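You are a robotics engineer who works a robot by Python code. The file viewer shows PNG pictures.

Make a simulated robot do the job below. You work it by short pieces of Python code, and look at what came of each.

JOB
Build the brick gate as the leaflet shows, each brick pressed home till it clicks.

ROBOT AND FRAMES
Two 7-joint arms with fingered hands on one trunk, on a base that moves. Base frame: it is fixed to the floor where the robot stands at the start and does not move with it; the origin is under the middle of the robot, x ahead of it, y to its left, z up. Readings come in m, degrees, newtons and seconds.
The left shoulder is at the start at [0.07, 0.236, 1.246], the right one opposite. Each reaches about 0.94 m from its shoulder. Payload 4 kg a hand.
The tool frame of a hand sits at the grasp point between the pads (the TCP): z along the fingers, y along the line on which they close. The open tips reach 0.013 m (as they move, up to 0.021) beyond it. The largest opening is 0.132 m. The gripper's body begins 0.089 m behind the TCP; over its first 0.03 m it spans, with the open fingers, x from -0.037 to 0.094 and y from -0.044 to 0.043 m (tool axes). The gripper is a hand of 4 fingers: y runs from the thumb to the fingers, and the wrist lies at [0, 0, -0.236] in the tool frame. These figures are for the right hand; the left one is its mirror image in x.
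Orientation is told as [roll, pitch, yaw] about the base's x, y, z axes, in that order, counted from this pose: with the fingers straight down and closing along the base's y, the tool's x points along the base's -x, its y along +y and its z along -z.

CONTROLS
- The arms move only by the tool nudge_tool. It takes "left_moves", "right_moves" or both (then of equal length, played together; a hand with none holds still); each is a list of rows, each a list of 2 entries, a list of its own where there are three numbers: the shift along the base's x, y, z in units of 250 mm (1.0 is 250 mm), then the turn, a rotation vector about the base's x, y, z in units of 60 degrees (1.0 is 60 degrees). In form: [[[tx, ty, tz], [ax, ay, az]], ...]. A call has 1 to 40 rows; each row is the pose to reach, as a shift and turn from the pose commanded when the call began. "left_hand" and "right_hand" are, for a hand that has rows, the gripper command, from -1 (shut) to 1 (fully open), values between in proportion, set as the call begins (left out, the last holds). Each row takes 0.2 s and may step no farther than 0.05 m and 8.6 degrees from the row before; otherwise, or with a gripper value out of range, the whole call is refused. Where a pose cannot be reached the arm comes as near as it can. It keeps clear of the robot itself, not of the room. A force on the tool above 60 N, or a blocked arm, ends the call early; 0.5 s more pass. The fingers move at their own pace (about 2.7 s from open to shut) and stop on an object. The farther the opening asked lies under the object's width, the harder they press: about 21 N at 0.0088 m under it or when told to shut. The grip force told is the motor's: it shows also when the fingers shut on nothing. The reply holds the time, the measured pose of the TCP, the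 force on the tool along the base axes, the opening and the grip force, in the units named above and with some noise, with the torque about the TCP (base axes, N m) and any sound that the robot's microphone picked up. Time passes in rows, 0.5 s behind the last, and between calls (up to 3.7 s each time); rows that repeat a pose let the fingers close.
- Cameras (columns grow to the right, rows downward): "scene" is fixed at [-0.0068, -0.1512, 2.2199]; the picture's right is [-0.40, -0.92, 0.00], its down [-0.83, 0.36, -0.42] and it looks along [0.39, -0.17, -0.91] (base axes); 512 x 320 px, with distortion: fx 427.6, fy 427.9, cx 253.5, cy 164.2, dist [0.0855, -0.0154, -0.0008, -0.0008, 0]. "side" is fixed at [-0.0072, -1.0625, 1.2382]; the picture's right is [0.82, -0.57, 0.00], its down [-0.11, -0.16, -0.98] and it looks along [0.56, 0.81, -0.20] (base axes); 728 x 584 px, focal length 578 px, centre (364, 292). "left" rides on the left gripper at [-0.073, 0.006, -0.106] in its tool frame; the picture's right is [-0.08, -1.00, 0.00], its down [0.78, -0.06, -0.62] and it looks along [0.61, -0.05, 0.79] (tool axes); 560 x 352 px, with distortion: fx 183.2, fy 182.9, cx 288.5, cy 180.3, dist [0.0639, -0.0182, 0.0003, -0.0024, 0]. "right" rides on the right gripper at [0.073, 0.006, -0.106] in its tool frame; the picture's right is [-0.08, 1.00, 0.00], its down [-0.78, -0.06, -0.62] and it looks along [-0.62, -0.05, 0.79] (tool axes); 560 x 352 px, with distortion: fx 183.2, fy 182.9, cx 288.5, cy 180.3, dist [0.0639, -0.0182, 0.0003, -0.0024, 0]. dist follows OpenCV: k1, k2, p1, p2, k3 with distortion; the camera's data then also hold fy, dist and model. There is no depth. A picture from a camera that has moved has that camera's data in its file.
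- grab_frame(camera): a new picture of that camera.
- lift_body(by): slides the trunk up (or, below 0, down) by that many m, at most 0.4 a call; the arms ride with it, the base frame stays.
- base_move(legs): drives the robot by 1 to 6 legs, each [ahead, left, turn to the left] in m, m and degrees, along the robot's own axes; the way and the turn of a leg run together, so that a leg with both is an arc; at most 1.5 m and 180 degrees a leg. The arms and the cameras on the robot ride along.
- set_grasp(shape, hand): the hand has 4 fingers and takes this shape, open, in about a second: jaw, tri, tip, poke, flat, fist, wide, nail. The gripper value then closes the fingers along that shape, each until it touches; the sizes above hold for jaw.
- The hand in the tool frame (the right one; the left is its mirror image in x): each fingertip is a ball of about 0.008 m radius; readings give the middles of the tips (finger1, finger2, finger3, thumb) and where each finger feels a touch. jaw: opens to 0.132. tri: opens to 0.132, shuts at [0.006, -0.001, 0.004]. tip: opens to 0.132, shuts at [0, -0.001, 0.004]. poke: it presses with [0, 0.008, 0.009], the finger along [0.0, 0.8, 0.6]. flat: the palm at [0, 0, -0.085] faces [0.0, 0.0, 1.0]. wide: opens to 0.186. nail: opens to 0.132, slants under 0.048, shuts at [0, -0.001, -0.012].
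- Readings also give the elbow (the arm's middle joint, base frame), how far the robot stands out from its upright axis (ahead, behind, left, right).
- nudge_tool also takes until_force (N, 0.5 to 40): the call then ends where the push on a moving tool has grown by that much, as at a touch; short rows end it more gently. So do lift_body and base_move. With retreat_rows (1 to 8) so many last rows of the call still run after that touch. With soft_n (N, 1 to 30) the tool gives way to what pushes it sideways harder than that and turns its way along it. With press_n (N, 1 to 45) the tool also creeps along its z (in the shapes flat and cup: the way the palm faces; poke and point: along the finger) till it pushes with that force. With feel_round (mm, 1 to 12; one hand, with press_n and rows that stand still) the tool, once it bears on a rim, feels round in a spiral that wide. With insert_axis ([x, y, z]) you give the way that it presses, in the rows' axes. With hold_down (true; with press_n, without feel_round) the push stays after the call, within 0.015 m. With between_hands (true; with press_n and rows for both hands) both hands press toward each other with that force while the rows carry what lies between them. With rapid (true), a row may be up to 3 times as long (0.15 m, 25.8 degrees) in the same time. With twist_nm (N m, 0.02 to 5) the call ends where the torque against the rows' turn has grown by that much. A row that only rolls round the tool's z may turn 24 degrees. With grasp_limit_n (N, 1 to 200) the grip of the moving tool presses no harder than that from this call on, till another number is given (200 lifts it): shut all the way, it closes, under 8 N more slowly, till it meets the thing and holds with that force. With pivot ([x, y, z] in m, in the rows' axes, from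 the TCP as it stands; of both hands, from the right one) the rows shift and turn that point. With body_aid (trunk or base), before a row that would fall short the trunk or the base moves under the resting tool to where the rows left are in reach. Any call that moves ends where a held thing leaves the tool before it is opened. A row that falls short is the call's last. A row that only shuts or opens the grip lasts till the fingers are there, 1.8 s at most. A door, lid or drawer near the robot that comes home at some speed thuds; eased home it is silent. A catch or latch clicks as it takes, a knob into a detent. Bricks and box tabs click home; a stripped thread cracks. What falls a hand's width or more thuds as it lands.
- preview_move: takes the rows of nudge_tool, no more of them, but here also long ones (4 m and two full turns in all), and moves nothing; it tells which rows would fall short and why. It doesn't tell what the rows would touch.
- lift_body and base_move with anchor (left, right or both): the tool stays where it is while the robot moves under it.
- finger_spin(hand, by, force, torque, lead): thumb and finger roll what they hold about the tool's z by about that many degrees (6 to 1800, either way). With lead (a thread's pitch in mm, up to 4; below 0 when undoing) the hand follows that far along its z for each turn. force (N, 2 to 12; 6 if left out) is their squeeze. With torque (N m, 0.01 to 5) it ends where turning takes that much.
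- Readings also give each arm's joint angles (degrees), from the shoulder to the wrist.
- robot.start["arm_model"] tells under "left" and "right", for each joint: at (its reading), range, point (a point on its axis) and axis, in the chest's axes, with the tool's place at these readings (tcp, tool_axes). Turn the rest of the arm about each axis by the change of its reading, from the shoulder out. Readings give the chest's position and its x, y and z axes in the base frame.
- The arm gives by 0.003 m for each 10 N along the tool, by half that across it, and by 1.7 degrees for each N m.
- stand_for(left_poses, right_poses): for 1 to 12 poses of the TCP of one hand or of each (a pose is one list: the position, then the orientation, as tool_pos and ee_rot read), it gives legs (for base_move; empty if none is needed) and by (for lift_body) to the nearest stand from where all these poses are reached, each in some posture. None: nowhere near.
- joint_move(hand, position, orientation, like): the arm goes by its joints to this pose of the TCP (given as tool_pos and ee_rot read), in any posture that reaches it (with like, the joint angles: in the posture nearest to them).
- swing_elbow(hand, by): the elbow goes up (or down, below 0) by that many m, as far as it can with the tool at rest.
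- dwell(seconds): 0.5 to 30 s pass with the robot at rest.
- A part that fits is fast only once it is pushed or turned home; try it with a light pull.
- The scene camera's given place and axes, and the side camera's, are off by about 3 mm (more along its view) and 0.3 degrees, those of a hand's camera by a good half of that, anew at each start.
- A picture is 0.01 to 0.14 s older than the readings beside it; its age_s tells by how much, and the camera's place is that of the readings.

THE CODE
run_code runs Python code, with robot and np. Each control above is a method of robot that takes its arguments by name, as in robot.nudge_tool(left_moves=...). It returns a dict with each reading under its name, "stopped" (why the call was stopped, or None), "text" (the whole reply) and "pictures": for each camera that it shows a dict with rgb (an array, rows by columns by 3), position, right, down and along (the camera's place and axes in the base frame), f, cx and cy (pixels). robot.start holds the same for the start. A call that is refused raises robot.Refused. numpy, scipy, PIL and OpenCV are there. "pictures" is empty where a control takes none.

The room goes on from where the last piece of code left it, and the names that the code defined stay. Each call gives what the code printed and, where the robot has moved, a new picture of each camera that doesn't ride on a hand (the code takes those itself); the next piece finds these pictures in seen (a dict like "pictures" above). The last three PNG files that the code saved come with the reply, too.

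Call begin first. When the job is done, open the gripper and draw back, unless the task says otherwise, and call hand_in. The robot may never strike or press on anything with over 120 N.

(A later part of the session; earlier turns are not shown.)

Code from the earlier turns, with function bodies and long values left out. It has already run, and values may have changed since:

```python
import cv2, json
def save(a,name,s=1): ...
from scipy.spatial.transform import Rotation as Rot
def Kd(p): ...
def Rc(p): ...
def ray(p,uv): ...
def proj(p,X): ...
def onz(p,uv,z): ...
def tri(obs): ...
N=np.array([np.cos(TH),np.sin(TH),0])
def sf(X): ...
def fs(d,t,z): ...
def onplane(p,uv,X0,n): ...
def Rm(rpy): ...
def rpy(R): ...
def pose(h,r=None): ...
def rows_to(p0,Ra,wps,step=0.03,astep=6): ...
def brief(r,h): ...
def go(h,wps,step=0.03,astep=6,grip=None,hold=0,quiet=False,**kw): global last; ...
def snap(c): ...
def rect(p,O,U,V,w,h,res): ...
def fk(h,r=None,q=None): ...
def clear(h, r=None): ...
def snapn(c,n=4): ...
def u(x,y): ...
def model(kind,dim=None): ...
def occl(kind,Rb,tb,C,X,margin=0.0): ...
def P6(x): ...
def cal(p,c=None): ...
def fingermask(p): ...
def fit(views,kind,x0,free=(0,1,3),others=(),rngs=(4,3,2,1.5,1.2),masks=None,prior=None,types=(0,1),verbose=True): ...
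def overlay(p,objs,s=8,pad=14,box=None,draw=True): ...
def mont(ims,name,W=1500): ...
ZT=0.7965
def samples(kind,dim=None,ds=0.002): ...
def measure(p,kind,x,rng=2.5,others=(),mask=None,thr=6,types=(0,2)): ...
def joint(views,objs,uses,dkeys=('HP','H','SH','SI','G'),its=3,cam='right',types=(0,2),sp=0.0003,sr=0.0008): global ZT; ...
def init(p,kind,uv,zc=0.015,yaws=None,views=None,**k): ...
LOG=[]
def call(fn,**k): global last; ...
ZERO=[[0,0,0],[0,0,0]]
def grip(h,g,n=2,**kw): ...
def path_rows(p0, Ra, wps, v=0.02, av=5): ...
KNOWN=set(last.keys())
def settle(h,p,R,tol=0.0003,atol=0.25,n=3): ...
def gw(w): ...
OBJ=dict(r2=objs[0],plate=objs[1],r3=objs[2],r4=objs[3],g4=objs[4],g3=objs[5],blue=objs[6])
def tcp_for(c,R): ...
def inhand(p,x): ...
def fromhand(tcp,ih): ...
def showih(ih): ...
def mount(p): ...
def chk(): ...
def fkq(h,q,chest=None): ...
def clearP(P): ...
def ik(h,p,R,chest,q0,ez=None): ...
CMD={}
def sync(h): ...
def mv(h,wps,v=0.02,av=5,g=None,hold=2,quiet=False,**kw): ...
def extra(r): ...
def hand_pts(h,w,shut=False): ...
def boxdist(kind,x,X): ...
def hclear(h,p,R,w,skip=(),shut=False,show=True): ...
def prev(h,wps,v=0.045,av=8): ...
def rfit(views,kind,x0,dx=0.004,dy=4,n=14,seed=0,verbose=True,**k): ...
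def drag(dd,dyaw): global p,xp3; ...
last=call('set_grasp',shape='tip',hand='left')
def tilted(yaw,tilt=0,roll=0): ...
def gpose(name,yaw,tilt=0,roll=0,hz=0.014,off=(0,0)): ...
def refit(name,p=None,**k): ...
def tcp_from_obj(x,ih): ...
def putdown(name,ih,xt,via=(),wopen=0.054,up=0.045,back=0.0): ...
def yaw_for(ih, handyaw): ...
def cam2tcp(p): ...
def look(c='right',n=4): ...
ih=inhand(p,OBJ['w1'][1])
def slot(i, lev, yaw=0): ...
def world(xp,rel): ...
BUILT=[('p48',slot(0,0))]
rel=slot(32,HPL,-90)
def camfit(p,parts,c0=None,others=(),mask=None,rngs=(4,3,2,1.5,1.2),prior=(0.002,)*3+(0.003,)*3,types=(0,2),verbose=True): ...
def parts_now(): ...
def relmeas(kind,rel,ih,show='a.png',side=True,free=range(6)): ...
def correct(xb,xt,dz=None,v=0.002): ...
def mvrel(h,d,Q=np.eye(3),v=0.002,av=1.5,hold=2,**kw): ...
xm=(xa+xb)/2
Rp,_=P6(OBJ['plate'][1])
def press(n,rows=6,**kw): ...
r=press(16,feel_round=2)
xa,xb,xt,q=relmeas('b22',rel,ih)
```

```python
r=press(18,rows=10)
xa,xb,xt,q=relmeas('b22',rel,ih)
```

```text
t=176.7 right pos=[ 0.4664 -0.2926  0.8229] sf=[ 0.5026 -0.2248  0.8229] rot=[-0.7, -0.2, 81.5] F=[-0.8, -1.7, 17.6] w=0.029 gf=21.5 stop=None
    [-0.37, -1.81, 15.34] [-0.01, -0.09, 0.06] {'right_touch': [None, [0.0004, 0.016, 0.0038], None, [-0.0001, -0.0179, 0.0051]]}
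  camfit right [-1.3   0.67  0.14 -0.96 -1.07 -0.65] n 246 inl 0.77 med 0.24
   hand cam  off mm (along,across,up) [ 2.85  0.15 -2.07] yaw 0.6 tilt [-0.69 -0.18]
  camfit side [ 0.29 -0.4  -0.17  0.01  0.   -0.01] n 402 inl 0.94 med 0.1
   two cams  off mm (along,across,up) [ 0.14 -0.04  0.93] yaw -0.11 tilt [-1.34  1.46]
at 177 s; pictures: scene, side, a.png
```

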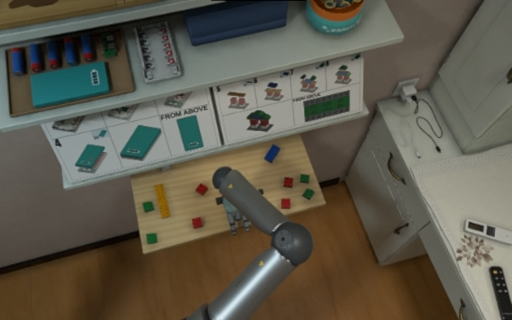

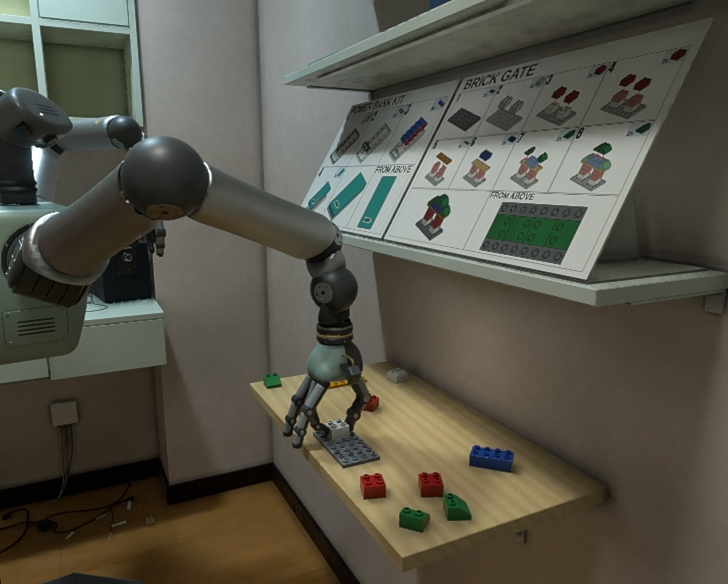

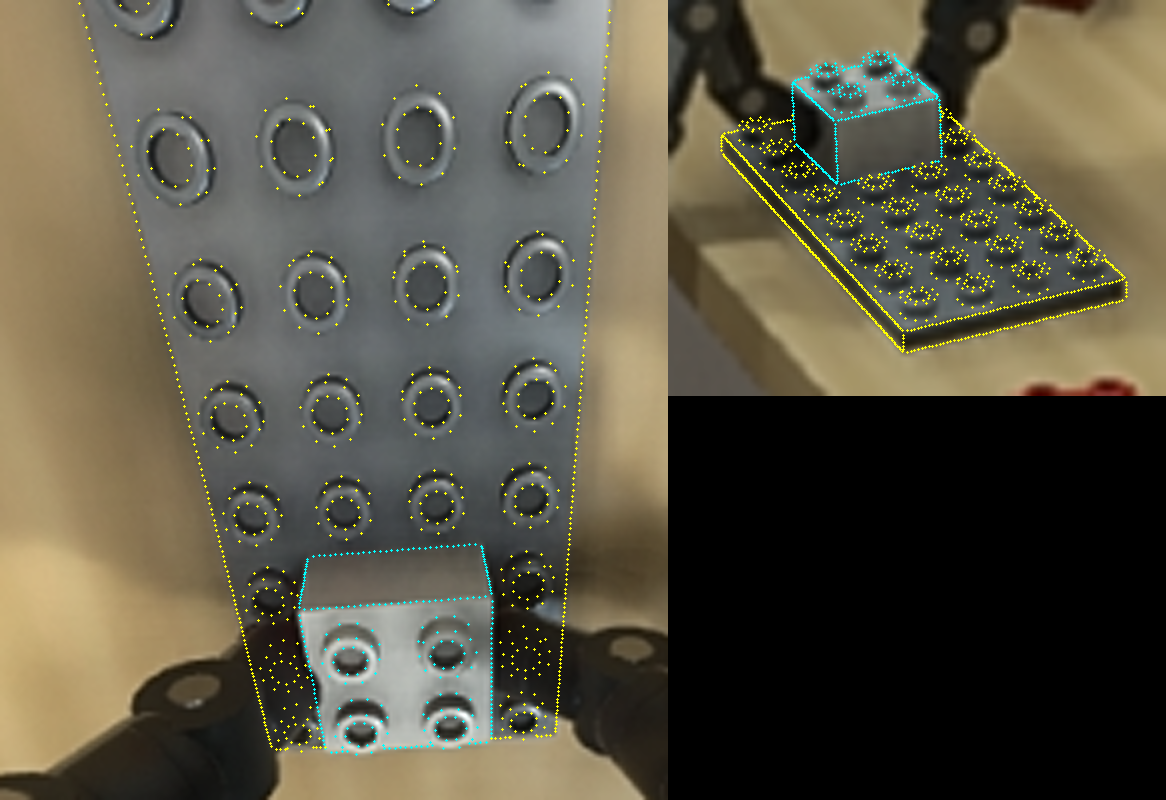

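```python
allk=set()
for f,k,r_ in LOG: allk|=set(r_.keys())
print(allk-KNOWN)
r=press(28,rows=8); print(r['text'][-900:])
xa,xb,xt,q=relmeas('b22',rel,ih)
```

```text
{'the right tool went since the first touch', 'stopped in row 9 (right hand)', 'stopped in row 8 (right hand)', 'stopped in row 7 (right hand)', 'stopped in row 11 (right hand)', 'right_touch', "left joints allow a turn about the tool's z of", 'stopped in row 6 (right hand)'}
t=178.5 right pos=[ 0.4683 -0.2927  0.8224] sf=[ 0.5045 -0.2247  0.8224] rot=[-1.0, 0.0, 81.5] F=[-3.5, -2.7, 27.1] w=0.0308 gf=21.2 stop=None
    [-2.59, -3.28, 26.39] [-0.03, -0.16, 0.04] {'right_touch': [None, [0.0003, 0.0175, 0.0046], None, [0.0005, -0.0186, 0.0062]]}
, 0.6744, 1.3294]
right_tool_pos: [0.4683, -0.2927, 0.8224]
right_ee_rot: [-1.0, 0.0, 81.5]
right_force: [-3.5, -2.7, 27.1]
right_mean force: [-2.59, -3.28, 26.39]
right_wrist_torque: [-0.03, -0.16, 0.04]
right_gripper_width: 0.0308
right_gripper_force: 21.2
right_shape: tip
right_fingertips: [[0.0223, 0.0779, 0.0039], [-0.0005, 0.0211, 0.0043], [-0.023, 0.077, 0.0038], [0.0004, -0.0205, 0.0016]]
right_touch: [-, [0.0003, 0.0175, 0.0046], -, [0.0005, -0.0186, 0.0062]]
right_joint angles: [-25.1, 117.9, 10.0, 107.4, -64.7, 18.2, -51.2]
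right_elbow: [0.1954, -0.3423, 1.2351]
right joints allow a turn about the tool's z of: [220.0, -130.0]
trunk travel left (down, up): [-0.574, 0.366]
robot x, y, heading: [0.0278, 0.1995, 0.1]
stands out: [0.507, 0.288, 0.555, 0.619]
chest position: [0.0284, 0.1997, 1.0943]
chest axes: [[1.0, -0.0017, 0.0001], [0.0017, 1.0, -0.0012], [-0.0001, 0.0012, 1.0]]
  camfit right [-1.    1.05  0.35 -1.44 -0.79 -0.75] n 253 inl 0.71 med 0.25
   hand cam  off mm (along,across,up) [ 2.98 -0.71 -2.97] yaw 1.56 tilt [-0.98 -0.1 ]
  camfit side [ 0.3  -0.38 -0.17  0.01  0.   -0.01] n 404 inl 0.93 med 0.1
   two cams  off mm (along,across,up) [ 0.09 -0.17  0.73] yaw -0.02 tilt [-1.42  1.24]
at 179 s; pictures: scene, side, a.png
```

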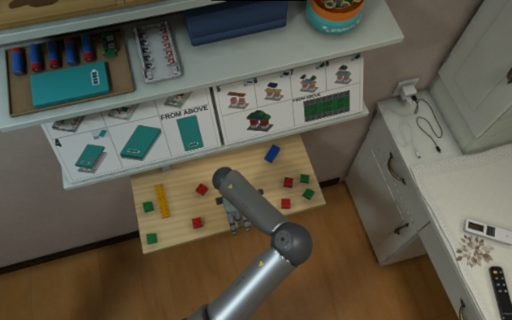

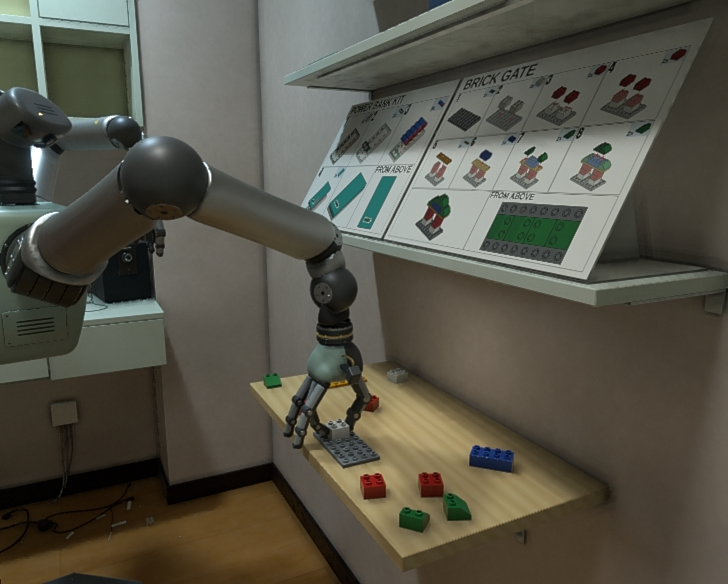

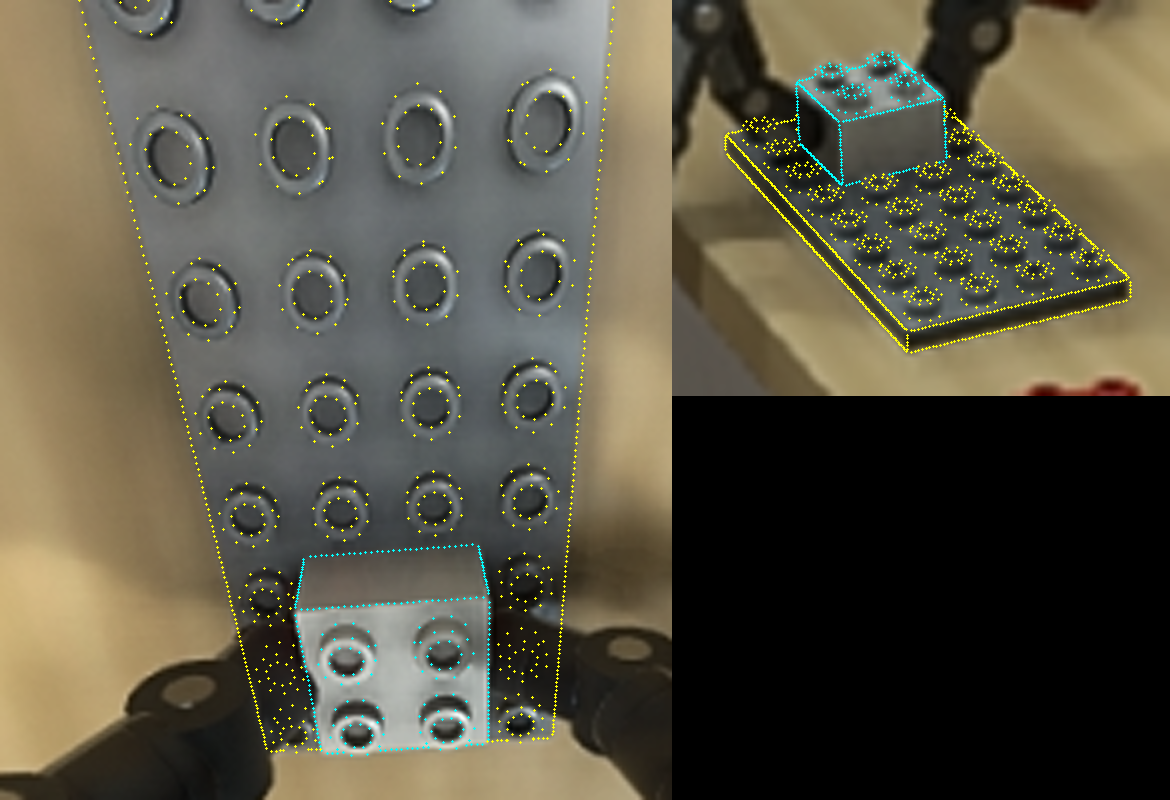

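```python
r=call('dwell',seconds=0.6); print(r['right_mean force'],r['right_tool_pos'],extra(r))
F=r['right_mean force'][2]
sync('right')
if F>4:
    r=mvrel('right',[0,0,(F-3)*0.0003],v=0.002,hold=3); print(r['right_mean force'])
sync('right')
r=grip('right',gw(0.045),n=3); brief(r,'right'); print(extra(r))
mvrel('right',[0,0,0.03],v=0.006)
ihw=inhand(look(),world(OBJ['plate'][1],rel))
xa,xb,xt,q=relmeas('b22',rel,ihw)
```

```text
[-2.76, -2.99, 27.71] [0.4683, -0.2927, 0.8224] {'right_touch': [None, [0.0005, 0.0168, 0.0051], None, [0.0002, -0.0189, 0.0059]]}
   resync; off by [-0.4  0.  -7. ] 0.5
t=181.0 right pos=[ 0.4679 -0.2927  0.8228] sf=[ 0.5041 -0.2247  0.8228] rot=[-0.6, -0.2, 81.6] F=[0.6, -0.9, 12.5] w=0.0304 gf=20.6 stop=None
   clear 0.092 q [-24.7, 118.0, 9.8, 107.5, -64.9, 18.7, -51.3] {'right_touch': [None, [-0.0003, 0.0159, 0.004], None, [0.0002, -0.0166, 0.0036]]}
[0.21, -0.68, 12.61]
t=184.0 right pos=[ 0.4675 -0.2937  0.8245] sf=[ 0.5038 -0.2258  0.8245] rot=[-0.5, -0.3, 81.6] F=[0.3, -0.9, 0.8] w=0.0457 gf=0.0 stop=None
{}
   resync; off by [-1.3 -0.9 -6.3] 0.1
t=186.2 right pos=[ 0.4666 -0.2936  0.8465] sf=[ 0.5029 -0.2258  0.8465] rot=[-0.5, -0.2, 81.6] F=[-0.6, 0.3, 0.1] w=0.0458 gf=0.1 stop=None
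   clear 0.088 q [-20.9, 118.8, 9.4, 107.8, -67.5, 21.0, -51.7] {}
  camfit right [-0.31  1.1   0.42 -1.84  0.2  -0.34] n 327 inl 0.84 med 0.2
   hand cam  off mm (along,across,up) [0.59 0.36 0.5 ] yaw 0.35 tilt [-0.01 -0.11]
  camfit side [-0.38 -0.28 -0.26  0.01 -0.01 -0.01] n 426 inl 0.93 med 0.09
   two cams  off mm (along,across,up) [0.05 0.07 0.84] yaw -0.01 tilt [-1.05  1.04]
at 186 s; pictures: scene, side, a.png
```

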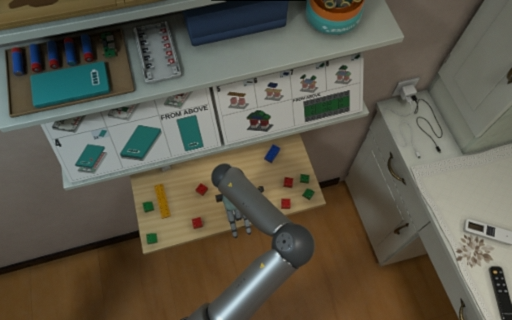

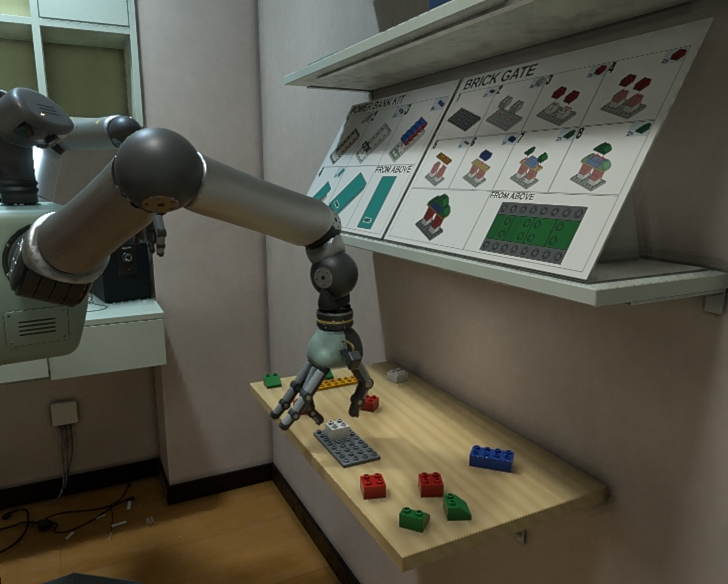

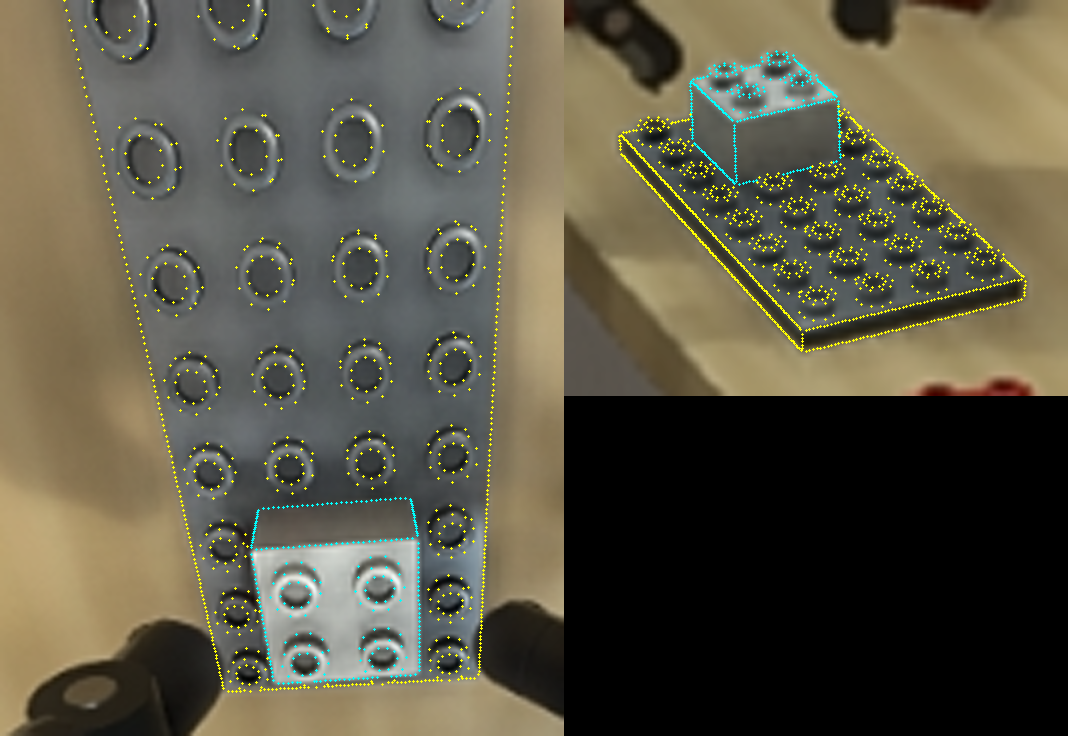

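```python
def sounds(r):
    return [l for l in r['text'].split('\n') if any(w in l.lower() for w in ('sound','click','heard','microphone','thud','crack'))]
def press(n,rows=6,**kw):
    r=call('nudge_tool',right_moves=[ZERO]*rows,press_n=n,**kw); sync('right'); brief(r,'right'); print('   ',r.get('right_mean force'),r['right_wrist_torque'],extra(r),'SOUND',sounds(r)); return r
def over(c,R,dz):
    # put the middle of the shut tips over point c (structure frame = world), measured with the hand camera against the structure
    p=look(); cc,_=camfit(p,parts_now(),mask=fingermask(p),prior=(0.0015,)*3+(0.004,)*3); tp,Rt=cam2tcp(cal(p,cc))
    d=np.array(c)+[0,0,0.0147+dz]-R@[0,-0.0006,0]-tp; print('  over: shift',(d*1e3).round(1)); return mvrel('right',d,R@Rt.T,v=0.005,quiet=True)
BUILT.append(('b22',rel))
Rv=tilted(OBJ['plate'][1][3],0,0)
top=world(OBJ['plate'][1],rel)[:3]+[0,0,0.0187+0.0046]
over(top,Rv,0.012)
r=grip('right',-1,n=3); print(r['right_fingertips'],sounds(r))
over(top,Rv,0.004)
r=mvrel('right',[0,0,-0.010],v=0.0012,until_force=3)
p=look(); save(p['rgb'][100:260,180:400],'a.png',5)
r=press(22,rows=10)
```

```text
camfit right [-0.59  0.73  0.77 -2.58  0.73  1.62] n 406 inl 0.73 med 0.26
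  over: shift [ 0.6 -0.1  8.8]
[[0.0233, 0.0911, -0.003], [-0.0004, 0.0053, 0.0053], [-0.023, 0.0907, -0.0027], [0.0002, -0.006, 0.0029]] []
  camfit right [ 0.49  0.42 -0.    0.45  2.34 -1.8 ] n 358 inl 0.7 med 0.27
  over: shift [ 0.5 -0.1 -9.4]
   resync; off by [-0.3  0.8  9. ] 0.4
t=193.6 right pos=[ 0.467  -0.2926  0.845 ] sf=[ 0.5032 -0.2248  0.845 ] rot=[0.3, 0.1, 81.1] F=[0.2, 0.0, 1.3] w=0.0 gf=20.8 stop=stopped in row 6 (right hand): the force on the tool changed by as much as was asked; the commanded pose now lies on the row's line, as far along as the tool got
   clear 0.085 q [-22.5, 119.7, 9.9, 107.2, -67.1, 21.5, -51.0] {}
t=195.8 right pos=[ 0.4692 -0.2926  0.8409] sf=[ 0.5054 -0.2245  0.8409] rot=[-0.6, 0.4, 80.8] F=[-0.9, -4.9, 21.8] w=0.0 gf=21.3 stop=None
    [-0.16, -4.02, 18.3] [0.0, -0.09, 0.0] {'heard': 'click'} SOUND ['heard: click']
at 196 s; pictures: scene, side, a.png
```

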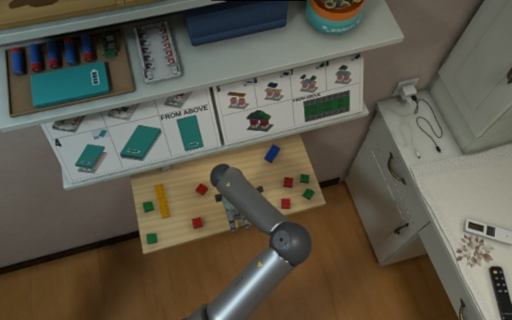

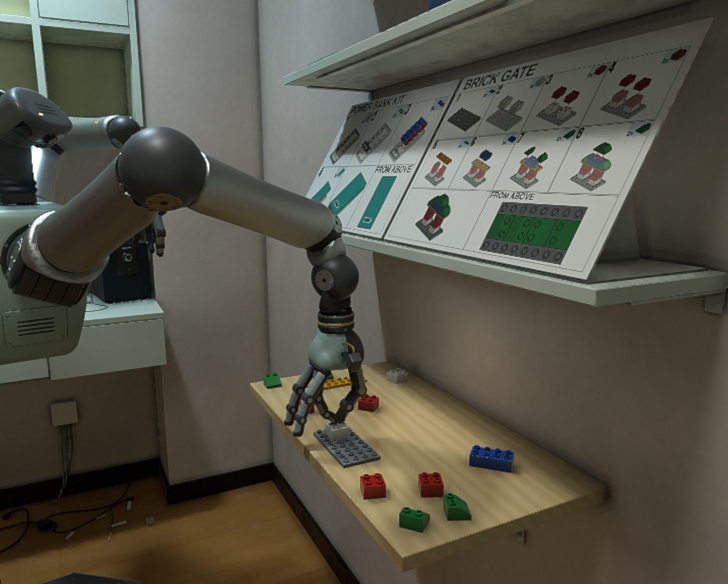

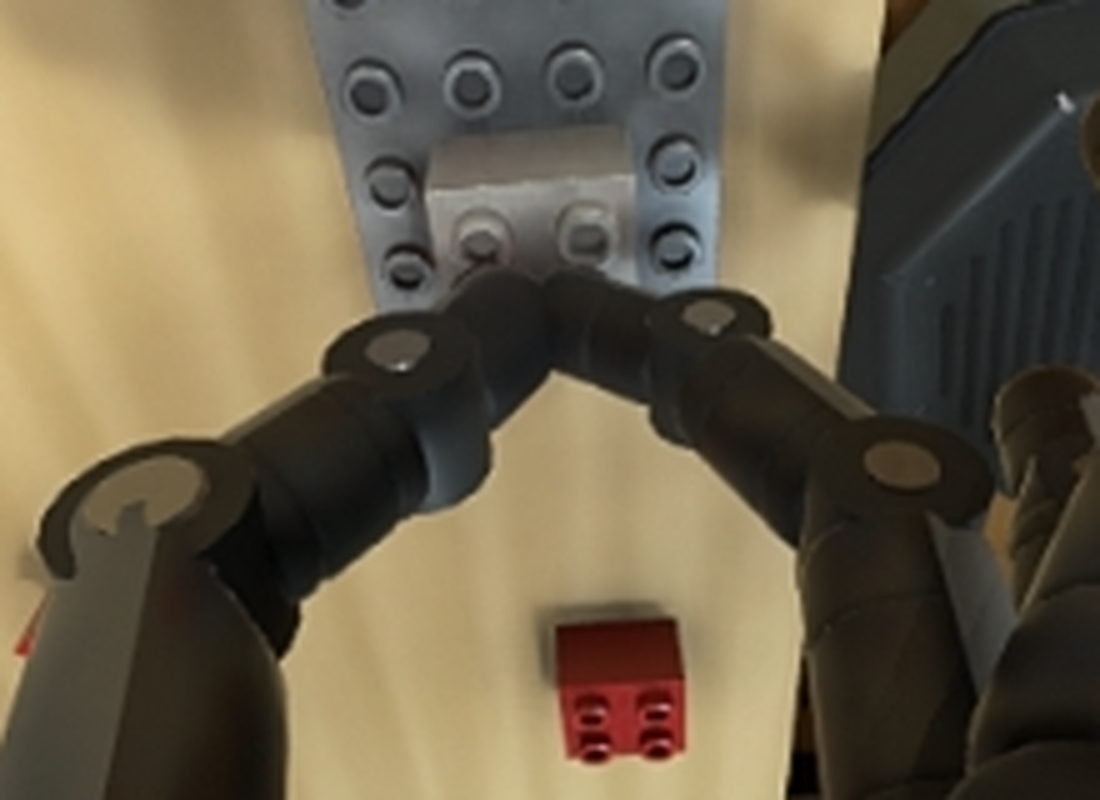

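```python
def liftoff(dz=0.035,g=None):
    F=max(last['right_force'][2],0); tp,Rt=pose('right'); CMD['right']=(tp-[0,0,F*0.00045],Rt)
    r=mvrel('right',[0,0,F*0.00045+dz],v=0.005,g=g); return r
liftoff(0.03); grip('right',gw(0.054),n=2)
del OBJ['w1']
def check(i=-1,show='a.png'):
    # measure a placed part against the rest of the structure
    global BUILT
    keep=list(BUILT); k,rl=BUILT.pop(i)
    try: out=relmeas(k,rl,inhand(look(),world(OBJ['plate'][1],rl)),show=show)
    finally: BUILT[:]=keep
    return out
check(show=None)
def hclear(h,p,R,w,skip=(),shut=False,show=True):
    H=hand_pts(h,w,shut); X=H[:,:3]@R.T+p; out={'table':(X[:,2]-H[:,3]-ZT).min(),'wall':(0.785-X@N-H[:,3]).min()}
    for k,(kind,x) in OBJ.items():
        if k not in skip: out[k]=(boxdist(kind,x,X)-H[:,3]).min()
    out['gate']=min((boxdist(k,x,X)-H[:,3]).min() for k,x in parts_now())
    s=sorted(out.items(),key=lambda a:a[1])[:4]
    if show: print('   hand clearance mm',[(k,round(v*1e3)) for k,v in s])
    return out
def armclear(pg,Rg):
    q0=np.array(last['right_joint angles']); ch=np.array(last['chest position']); o=[]
    for ez in (0.2,0.12,0.05):
        qq=q0.copy(); qq[6]=np.clip(50-rpy(Rg)[2]%360,-170,170); q,e,P=ik('right',pg,Rg,ch,qq,ez); o.append((round(clearP(P),3),round(e,2),q.round(0)))
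    print('   arm clearance',o)
for tl in (40,45):
    pg,Rg=gpose('w2',182,tl,7,hz=0.0155); hclear('right',pg,Rg,0.054,skip=['w2'],shut=True); hclear('right',pg,Rg,0.054,skip=['w2']); armclear(pg,Rg); armclear(pg+[0,0,0.03]-0.02*N,Rg)
```

```text
t=198.6 right pos=[ 0.4672 -0.2928  0.8725] sf=[ 0.5034 -0.2249  0.8725] rot=[-0.1, 0.1, 80.9] F=[-0.2, 0.2, 0.3] w=0.0 gf=21.6 stop=None
   clear 0.081 q [-19.1, 121.1, 9.8, 107.1, -69.5, 24.2, -51.6] {}
  camfit right [-0.31  0.35  0.52 -1.93  1.13 -0.9 ] n 380 inl 0.84 med 0.18
   hand cam  off mm (along,across,up) [-0.11  0.08 -0.05] yaw 0.19 tilt [ 0.01 -0.11]
  camfit side [ 0.02 -0.15 -0.29  0.01 -0.   -0.01] n 429 inl 0.91 med 0.12
   two cams  off mm (along,across,up) [-0.07 -0.18  0.23] yaw -0.02 tilt [-0.87 -0.61]
   hand clearance mm [('table', 0), ('wall', 16), ('orange', 31), ('r1', 60)]
   hand clearance mm [('table', 3), ('wall', 23), ('orange', 31), ('r1', 60)]
   arm clearance [(np.float64(0.057), np.float64(0.0), array([ -53.,  147.,   23.,  102.,  -26.,  -16., -119.])), (np.float64(0.056), np.float64(0.0), array([ -59.,  138.,   36.,  102.,  -36.,  -20., -127.])), (np.float64(0.054), np.float64(0.0), array([ -66.,  132.,   49.,  101.,  -43.,  -23., -133.]))]
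   arm clearance [(np.float64(0.057), np.float64(0.0), array([ -46.,  147.,   20.,  108.,  -28.,  -16., -117.])), (np.float64(0.053), np.float64(0.0), array([ -57.,  133.,   42.,  106.,  -44.,  -21., -127.])), (np.float64(0.05), np.float64(0.0), array([ -66.,  128.,   57.,  106.,  -51.,  -24., -132.]))]
   hand clearance mm [('table', -2), ('wall', 18), ('orange', 28), ('r1', 55)]
   hand clearance mm [('table', 3), ('wall', 26), ('orange', 28), ('r1', 55)]
   arm clearance [(np.float64(0.074), np.float64(0.0), array([ -53.,  147.,   20.,  105.,  -21.,  -23., -119.])), (np.float64(0.075), np.float64(0.0), array([ -58.,  137.,   33.,  105.,  -30.,  -26., -127.])), (np.float64(0.075), np.float64(0.0), array([ -66.,  130.,   46.,  104.,  -37.,  -29., -134.]))]
   arm clearance [(np.float64(0.074), np.float64(0.0), array([ -46.,  147.,   18.,  111.,  -23.,  -23., -117.])), (np.float64(0.071), np.float64(0.0), array([ -56.,  132.,   39.,  110.,  -38.,  -27., -128.])), (np.float64(0.069), np.float64(0.0), array([ -66.,  125.,   54.,  109.,  -45.,  -30., -134.]))]
at 200 s; pictures: scene, side
```

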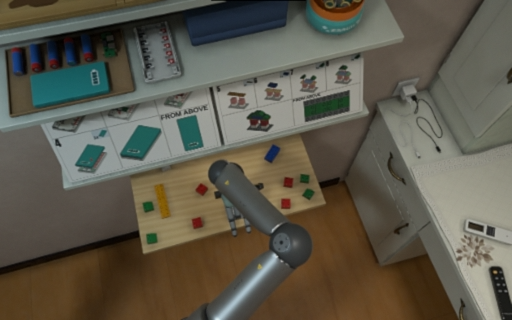

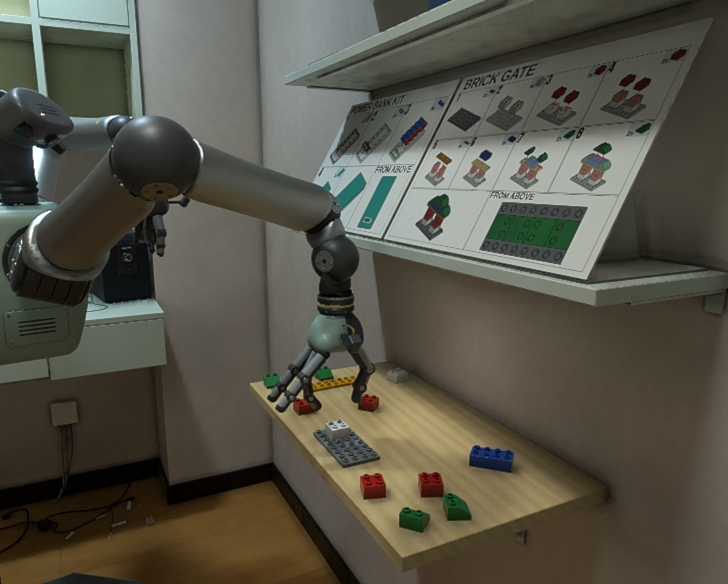

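```python
pg,Rg=gpose('w2',182,45,5,hz=0.0155)
mv('right',[(fs(0.51,-0.17,0.90),tilted(120,10,2)),(fs(0.56,-0.08,0.89),tilted(170,35,4)),(fs(0.62,-0.035,0.875),Rg)],av=7)
mv('right',[(pg+[0,0,0.03]-0.025*N,Rg)],v=0.012,until_force=8)
p=refit('w2'); mont([overlay(p,[OBJ['w2']],s=5,pad=70)],'a.png')
```

```text
t=204.5 right pos=[ 0.6082 -0.1208  0.8766] sf=[ 0.6191 -0.035   0.8766] rot=[5.6, 44.9, -177.4] F=[0.3, -0.3, 0.1] w=0.0536 gf=0.1 stop=None
   clear 0.141 q [-34.1, 131.5, 20.5, 130.1, -36.2, -29.7, -118.8] {}
t=208.8 right pos=[ 0.6931 -0.1231  0.846 ] sf=[ 0.7035 -0.0254  0.846 ] rot=[5.5, 44.7, -177.0] F=[-1.1, 0.5, 0.4] w=0.0536 gf=0.0 stop=None
   clear 0.078 q [-48.9, 135.9, 28.3, 112.4, -30.8, -24.8, -125.0] {}
b22 sf [ 0.7385 -0.0241  0.7977] yaw 1.88 tilt [0. 0.] n 97 inl 0.89 med 0.19
   moved [ 3.5 -0.5  0.  -0.9]
at 209 s; pictures: scene, side, a.png
```

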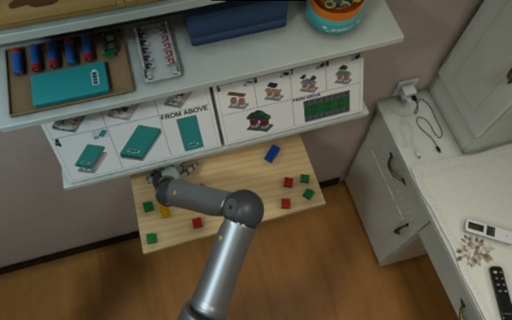

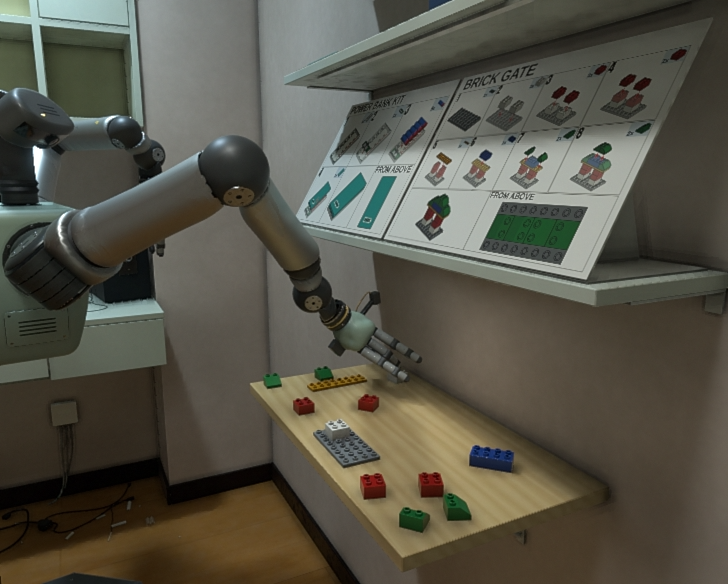

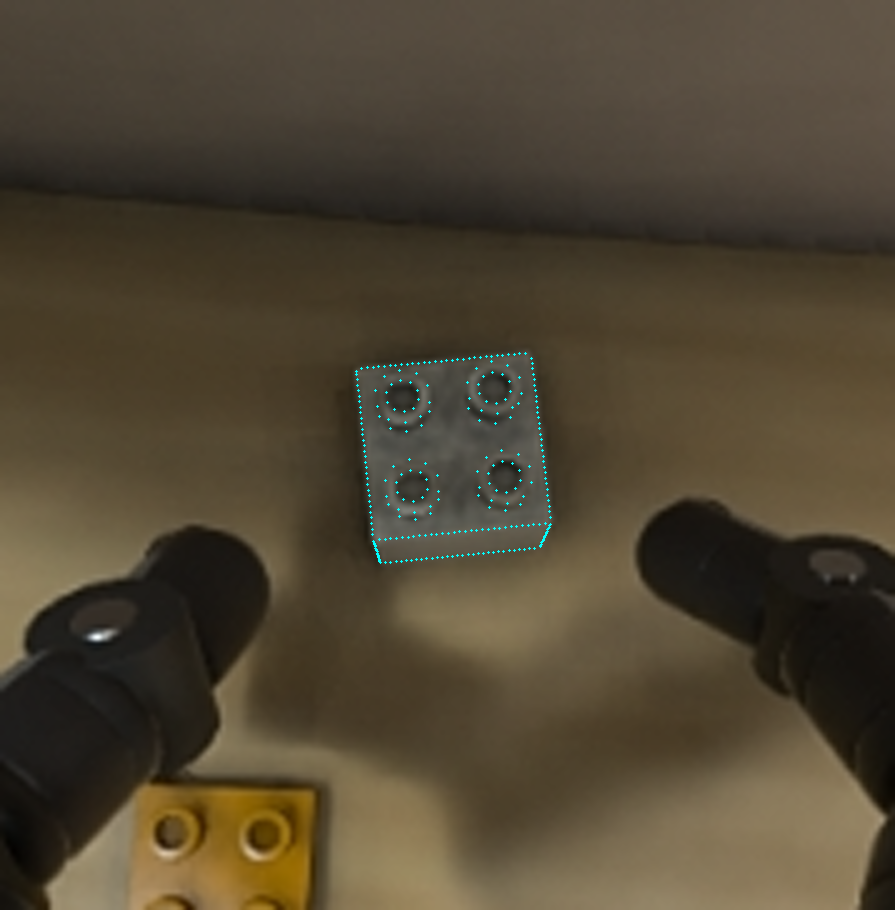

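```python
pg,Rg=gpose('w2',182,45,5,hz=0.0155); pg=pg-0.0015*N
mv('right',[(pg+[0,0,0.012]-0.006*N,Rg),(pg,Rg)],v=0.005,until_force=5)
def take(name,limit=8,lift=0.035,back=0.03):
    r=grip('right',-1,n=4,grasp_limit_n=limit); brief(r,'right'); print('   ',r['right_fingertips'],r.get('right_touch'))
    p=look(); refit(name,p,n=6,dx=0.003); ih=inhand(p,OBJ[name][1]); showih(ih)
    tp,Rt=CMD['right']; mv('right',[(tp+[0,0,0.01],Rt),(tp+[0,0,lift]-back*N,Rt)],v=0.008)
    p=look(); x5,_=fit([p],OBJ[name][0],fromhand(p['tcp'],ih),free=(0,1,3,4,5),masks=[fingermask(p)],rngs=(3,2,1.5,1.2),prior=[.003]*3+[3,2,2]); showih(inhand(p,x5))
    mont([overlay(p,[(OBJ[name][0],x5)],s=5,pad=50)],'a.png'); return ih
ih=take('w2')
```

```text
t=211.7 right pos=[ 0.7216 -0.1278  0.8167] sf=[ 0.7324 -0.0261  0.8167] rot=[4.8, 44.9, -178.6] F=[1.0, -0.8, 1.4] w=0.0536 gf=0.0 stop=None
   clear 0.074 q [-55.5, 139.0, 28.7, 105.4, -26.6, -24.4, -125.3] {'right_touch': [None, None, None, [-0.0061, -0.0407, 0.0137]]}
t=214.2 right pos=[ 0.7215 -0.1282  0.8166] sf=[ 0.7323 -0.0265  0.8166] rot=[5.0, 44.9, -178.4] F=[-1.0, -1.1, 1.2] w=0.029 gf=5.6 stop=None
    [[0.0237, 0.0869, -0.0018], [0.0001, 0.0213, 0.0052], [-0.0232, 0.0894, -0.0016], [-0.0005, -0.0236, 0.0033]] [None, [0.0, 0.0151, 0.0041], [-0.0279, 0.0888, 0.0031], [0.0003, -0.0174, 0.0042]]
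b22 sf [ 0.7391 -0.026   0.7977] yaw 1.59 tilt [0. 0.] n 43 inl 0.65 med 0.26
   moved [ 0.3 -1.9  0.  -0.3]
  in hand mm [-10.07  -1.35  16.69] euler [ -7.11  44.62 175.01]
t=216.6 right pos=[ 0.6933 -0.1228  0.8513] sf=[ 0.7036 -0.0251  0.8513] rot=[4.9, 44.9, -178.5] F=[0.3, -0.9, -0.4] w=0.0286 gf=3.4 stop=None
   clear 0.079 q [-48.6, 135.9, 28.7, 112.9, -32.0, -25.1, -123.2] {'right_touch': [None, [0.0001, 0.0151, 0.0051], None, [-0.0003, -0.0164, 0.0034]]}
b22 sf [ 0.7087 -0.0256  0.8317] yaw 2.05 tilt [0.19 0.4 ] n 103 inl 0.72 med 0.24
  in hand mm [-10.04  -1.52  16.71] euler [ -7.72  44.92 174.33]
at 217 s; pictures: scene, side, a.png
```

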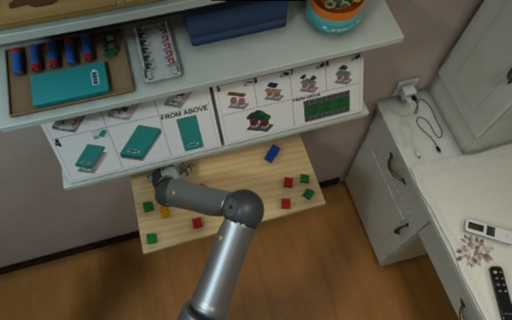

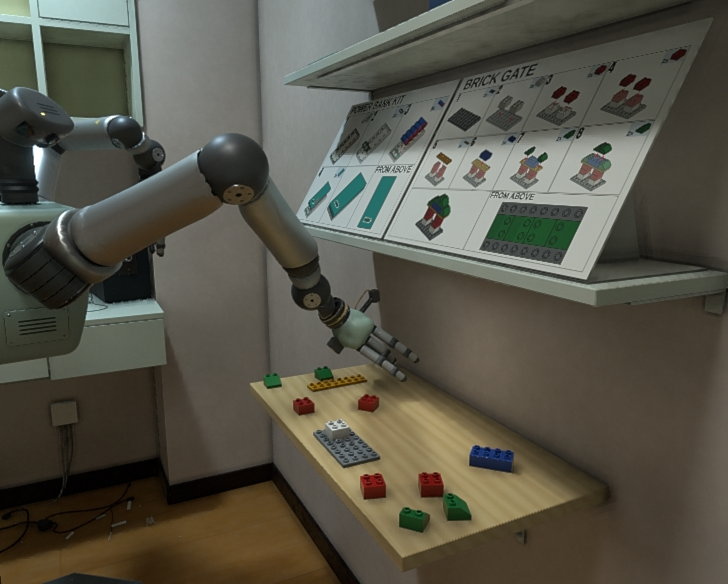

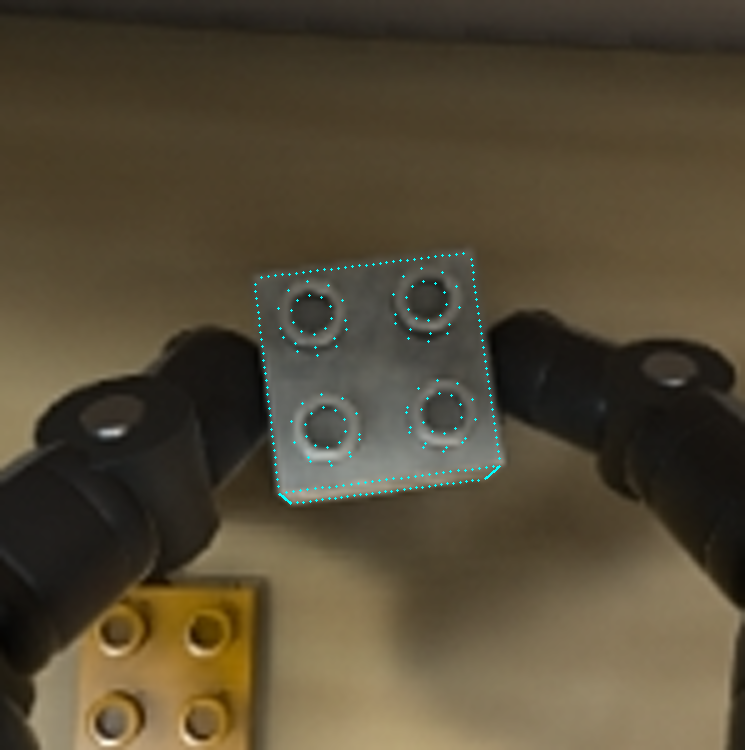

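```python
_hp=hand_pts
def hand_pts(h,w,shut=False):
    return np.r_[_hp(h,w,shut),[[-0.04,0,-0.11,0.024],[0,0,-0.11,0.042]]]
r=grip('right',-1,n=3,grasp_limit_n=9); print(r['right_gripper_force'])
def yaw_for(ih,handyaw):
    y0=rpy(ih[0].T)[2]; return (handyaw-y0+180)%360-180
xt=np.r_[fs(0.50,-0.148,ZT),yaw_for(ih,120),0,0]; pg,Rg=tcp_from_obj(xt,ih); print(rpy(Rg)); o=hclear('right',pg,Rg,0.054,skip=['w2'],shut=True); armclear(pg,Rg)
assert min(v for k,v in o.items() if k!='table')>0.006
putdown('w2',ih,xt,via=[(fs(0.62,-0.05,0.875),CMD['right'][1]),(fs(0.55,-0.11,0.875),Rg)])
pg,Rg=gpose('w2',120)
mv('right',[(pg+[0,0,0.04],Rg)])
p=refit('w2'); mont([overlay(p,[OBJ['w2']],s=5,pad=60)],'a.png')
```

```text
4.3
[  5.0779  44.836  120.    ]
   hand clearance mm [('table', -3), ('r2', 9), ('plate', 18), ('gate', 18)]
   arm clearance [(np.float64(0.177), np.float64(0.71), array([-55., 147.,  33., 132., -84., -19., -27.])), (np.float64(0.177), np.float64(0.71), array([-55., 147.,  33., 132., -84., -19., -27.])), (np.float64(0.177), np.float64(0.71), array([-55., 147.,  33., 132., -84., -19., -27.]))]
   hand clearance mm [('table', -3), ('r2', 9), ('plate', 18), ('gate', 18)]
   resync; off by [74.9 37.4 23.9] 15.2
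t=221.0 right pos=[ 0.5472 -0.1746  0.8756] sf=[ 0.5662 -0.0967  0.8756] rot=[4.9, 44.7, 135.1] F=[0.4, 0.5, 0.0] w=0.0294 gf=4.5 stop=None
   clear 0.149 q [-48.9, 147.0, 39.9, 128.0, -83.4, -19.0, -47.0] {'right_touch': [None, [0.0006, 0.0147, 0.0036], None, [0.0006, -0.0169, 0.0044]], 'right hand out of reach, approached as far as the arm can': 'row 17 (row 17: joint 2, 5 at its end (1 is at the shoulder); short by 0.003 m and 3.0 degrees)'}
   resync; off by [57.7 26.3 40.7] 12.0
   resync; off by [22.4  4.6 19.7] 5.3
t=231.0 right pos=[ 0.4947 -0.2074  0.8314] sf=[ 0.5188 -0.1365  0.8314] rot=[3.7, 43.5, 124.1] F=[-0.6, 0.2, -0.1] w=0.0288 gf=4.1 stop=None
   clear 0.173 q [-52.9, 146.2, 34.7, 131.8, -84.3, -20.2, -32.7] {'right_touch': [None, [-0.0003, 0.015, 0.0058], None, [0.0005, -0.0167, 0.004]]}
t=235.3 right pos=[ 0.4951 -0.2057  0.8757] sf=[ 0.5189 -0.1348  0.8757] rot=[3.7, 43.5, 124.1] F=[1.2, -0.5, -0.5] w=0.0527 gf=0.1 stop=None
   clear 0.172 q [-44.4, 146.1, 34.6, 134.1, -84.1, -13.9, -35.8] {}
t=238.0 right pos=[ 0.4726 -0.2153  0.8565] sf=[ 0.498  -0.1474  0.8565] rot=[0.4, 0.6, 120.0] F=[0.1, -0.2, -0.3] w=0.0527 gf=0.0 stop=None
   clear 0.087 q [-29.2, 122.5, 23.0, 115.4, -68.6, 20.1, -76.2] {}
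b22 sf [ 0.499  -0.1399  0.7977] yaw -79.31 tilt [0. 0.] n 44 inl 0.61 med 0.31
   moved [  0.1   8.1   0.  -19.3]
at 238 s; pictures: scene, side, a.png
```

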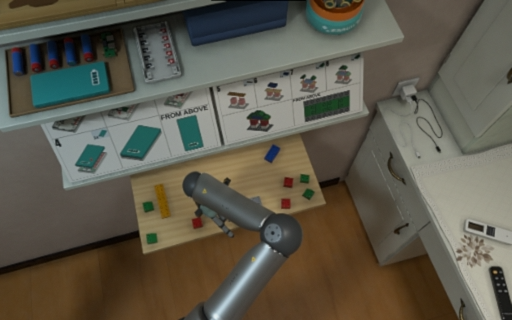

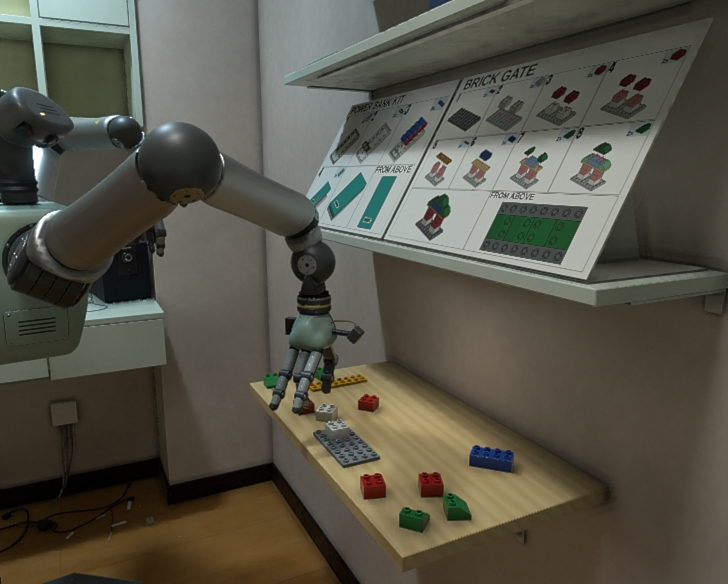

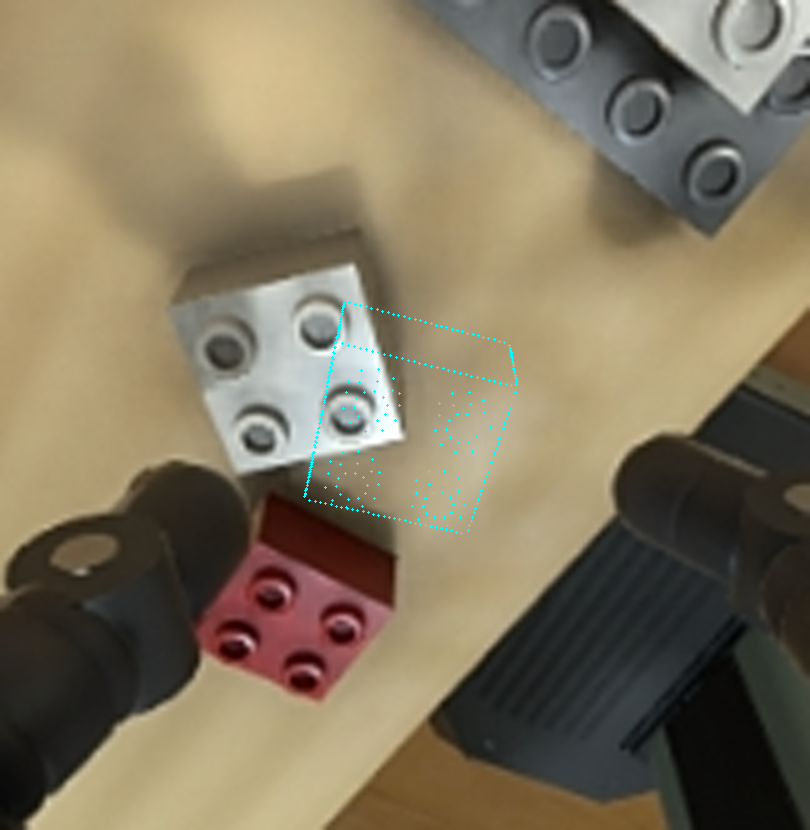

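```python
def mv(h,wps,v=0.02,av=5,g=None,hold=2,quiet=False,**kw):
    if h not in CMD: sync(h)
    p0,Ra=CMD[h]; ps=path_rows(p0,Ra,wps,v,av)
    if np.linalg.norm(ps[-1][0]-p0)>0.02 or len(wps)>1 or Rot.from_matrix(ps[-1][1]@Ra.T).magnitude()>0.1:
        pp=ps if len(ps)<=40 else [ps[i] for i in np.linspace(0,len(ps)-1,40).round().astype(int)]
        tx=robot.preview_move(**{h+'_moves':[[((p-p0)/0.25).tolist(),(Rot.from_matrix(R@Ra.T).as_rotvec()/np.radians(60)).tolist()] for p,R in pp]})['text']
        if 'every row is in reach' not in tx: raise RuntimeError('preview: '+tx)
    ps+=[ps[-1]]*hold
    while ps:
        ch,ps=ps[:40],ps[40:]
        rows=[[((p-p0)/0.25).tolist(),(Rot.from_matrix(R@Ra.T).as_rotvec()/np.radians(60)).tolist()] for p,R in ch]
        a={h+'_moves':rows}
        if g is not None: a[h+'_hand']=g
        r=call('nudge_tool',**a,**kw); p0,Ra=ch[-1]; g=None
        if r['stopped'] or 'out of reach' in r['text']: break
    pm,Rmm=pose(h); e=pm-p0; ea=np.degrees(Rot.from_matrix(Rmm@Ra.T).magnitude())
    if r['stopped'] or 'press_n' in kw or np.linalg.norm(e)>0.004 or ea>1.5:
        if not r['stopped']: print('   resync; off by',(e*1e3).round(1),round(ea,1))
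        sync(h)
    else: CMD[h]=(p0+0.2*e,Rot.from_rotvec(0.2*Rot.from_matrix(Rmm@Ra.T).as_rotvec()).as_matrix()@Ra)
    if not quiet or r['stopped'] or 'heard' in r: brief(r,h); print('   clear',clear(h)[0],'q',r[h+'_joint angles'],extra(r))
    if 'out of reach' in r['text']: sync(h); raise RuntimeError(str(extra(r)))
    return r
def brief(r,h):
    print(f"t={r['time_s']} {h} sf={sf(np.array(r[h+'_tool_pos']))} rot={r[h+'_ee_rot']} F={r[h+'_force']} w={r[h+'_gripper_width']} gf={r[h+'_gripper_force']} stop={(r['stopped'] or '-')[:70]}")
def putdown(name,ih,xt,via=(),wopen=0.054,up=0.045,back=0.0):
    pg,Rg=tcp_from_obj(xt,ih); o=hclear('right',pg,Rg,wopen,skip=[name],shut=True)
    assert min(v for k,v in o.items() if k!='table')>0.005
    mv('right',list(via)+[(pg+[0,0,0.035],Rg)],v=0.015,av=5)
    mv('right',[(pg+[0,0,0.006],Rg)],v=0.008,hold=1,quiet=True)
    r=mv('right',[(pg-[0,0,0.006],Rg)],v=0.0015,until_force=2.5)
    assert r['stopped'] and 'force' in r['stopped'] and abs(pose('right')[0][2]-pg[2])<0.005,'no touch'
    grip('right',gw(wopen),n=3)
    tp,Rt=CMD['right']; mv('right',[(tp+[0,0,0.003],Rt),(tp+[0,0,up]-back*N,Rt)],v=0.01)
    OBJ[name]=(OBJ[name][0],np.array(xt,float))
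c=onz(p,[proj(p,[OBJ['w2'][1][:3]+[0,0,0.02]])[0]+[-25,-10]],ZT+0.02)[0]
OBJ['w2']=('b22',np.r_[c[:2],ZT,-52,0,0]); refit('w2',p,dy=10); refit('r2',p,n=6)
mont([overlay(p,[OBJ['w2'],OBJ['r2']],s=4,pad=20)],'a.png')
for yw in (130,40):
    pg,Rg=gpose('w2',yw,hz=0.0155); print(rpy(Rg)); hclear('right',pg,Rg,0.046,skip=['w2'],shut=True); armclear(pg,Rg)
```

```text
b22 sf [ 0.5222 -0.1403  0.7977] yaw -51.34 tilt [0. 0.] n 123 inl 0.89 med 0.14
   moved [-0.2 -4.   0.   0.7]
b22 sf [ 0.4963 -0.091   0.7977] yaw 81.9 tilt [0. 0.] n 123 inl 0.9 med 0.14
   moved [ 0.6 -1.5  0.  -0.2]
[  0.       0.     128.6606]
   hand clearance mm [('gate', -5), ('plate', -3), ('table', 7), ('r2', 24)]
   arm clearance [(np.float64(0.075), np.float64(0.0), array([-33., 137.,   8., 112., -45.,  24., -79.])), (np.float64(0.07), np.float64(0.0), array([-44., 120.,  34., 109., -69.,  16., -87.])), (np.float64(0.065), np.float64(0.0), array([-64., 113.,  62., 107., -84.,   9., -91.]))]
[ 0.      0.     38.6606]
   hand clearance mm [('r2', -3), ('table', 7), ('plate', 24), ('gate', 24)]
   arm clearance [(np.float64(0.075), np.float64(0.0), array([-33., 137.,   8., 112., -45.,  24.,  11.])), (np.float64(0.069), np.float64(0.0), array([-45., 120.,  34., 109., -69.,  16.,   3.])), (np.float64(0.064), np.float64(0.0), array([-64., 113.,  62., 107., -84.,   9.,  -1.]))]
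at 238 s; pictures: a.png
```

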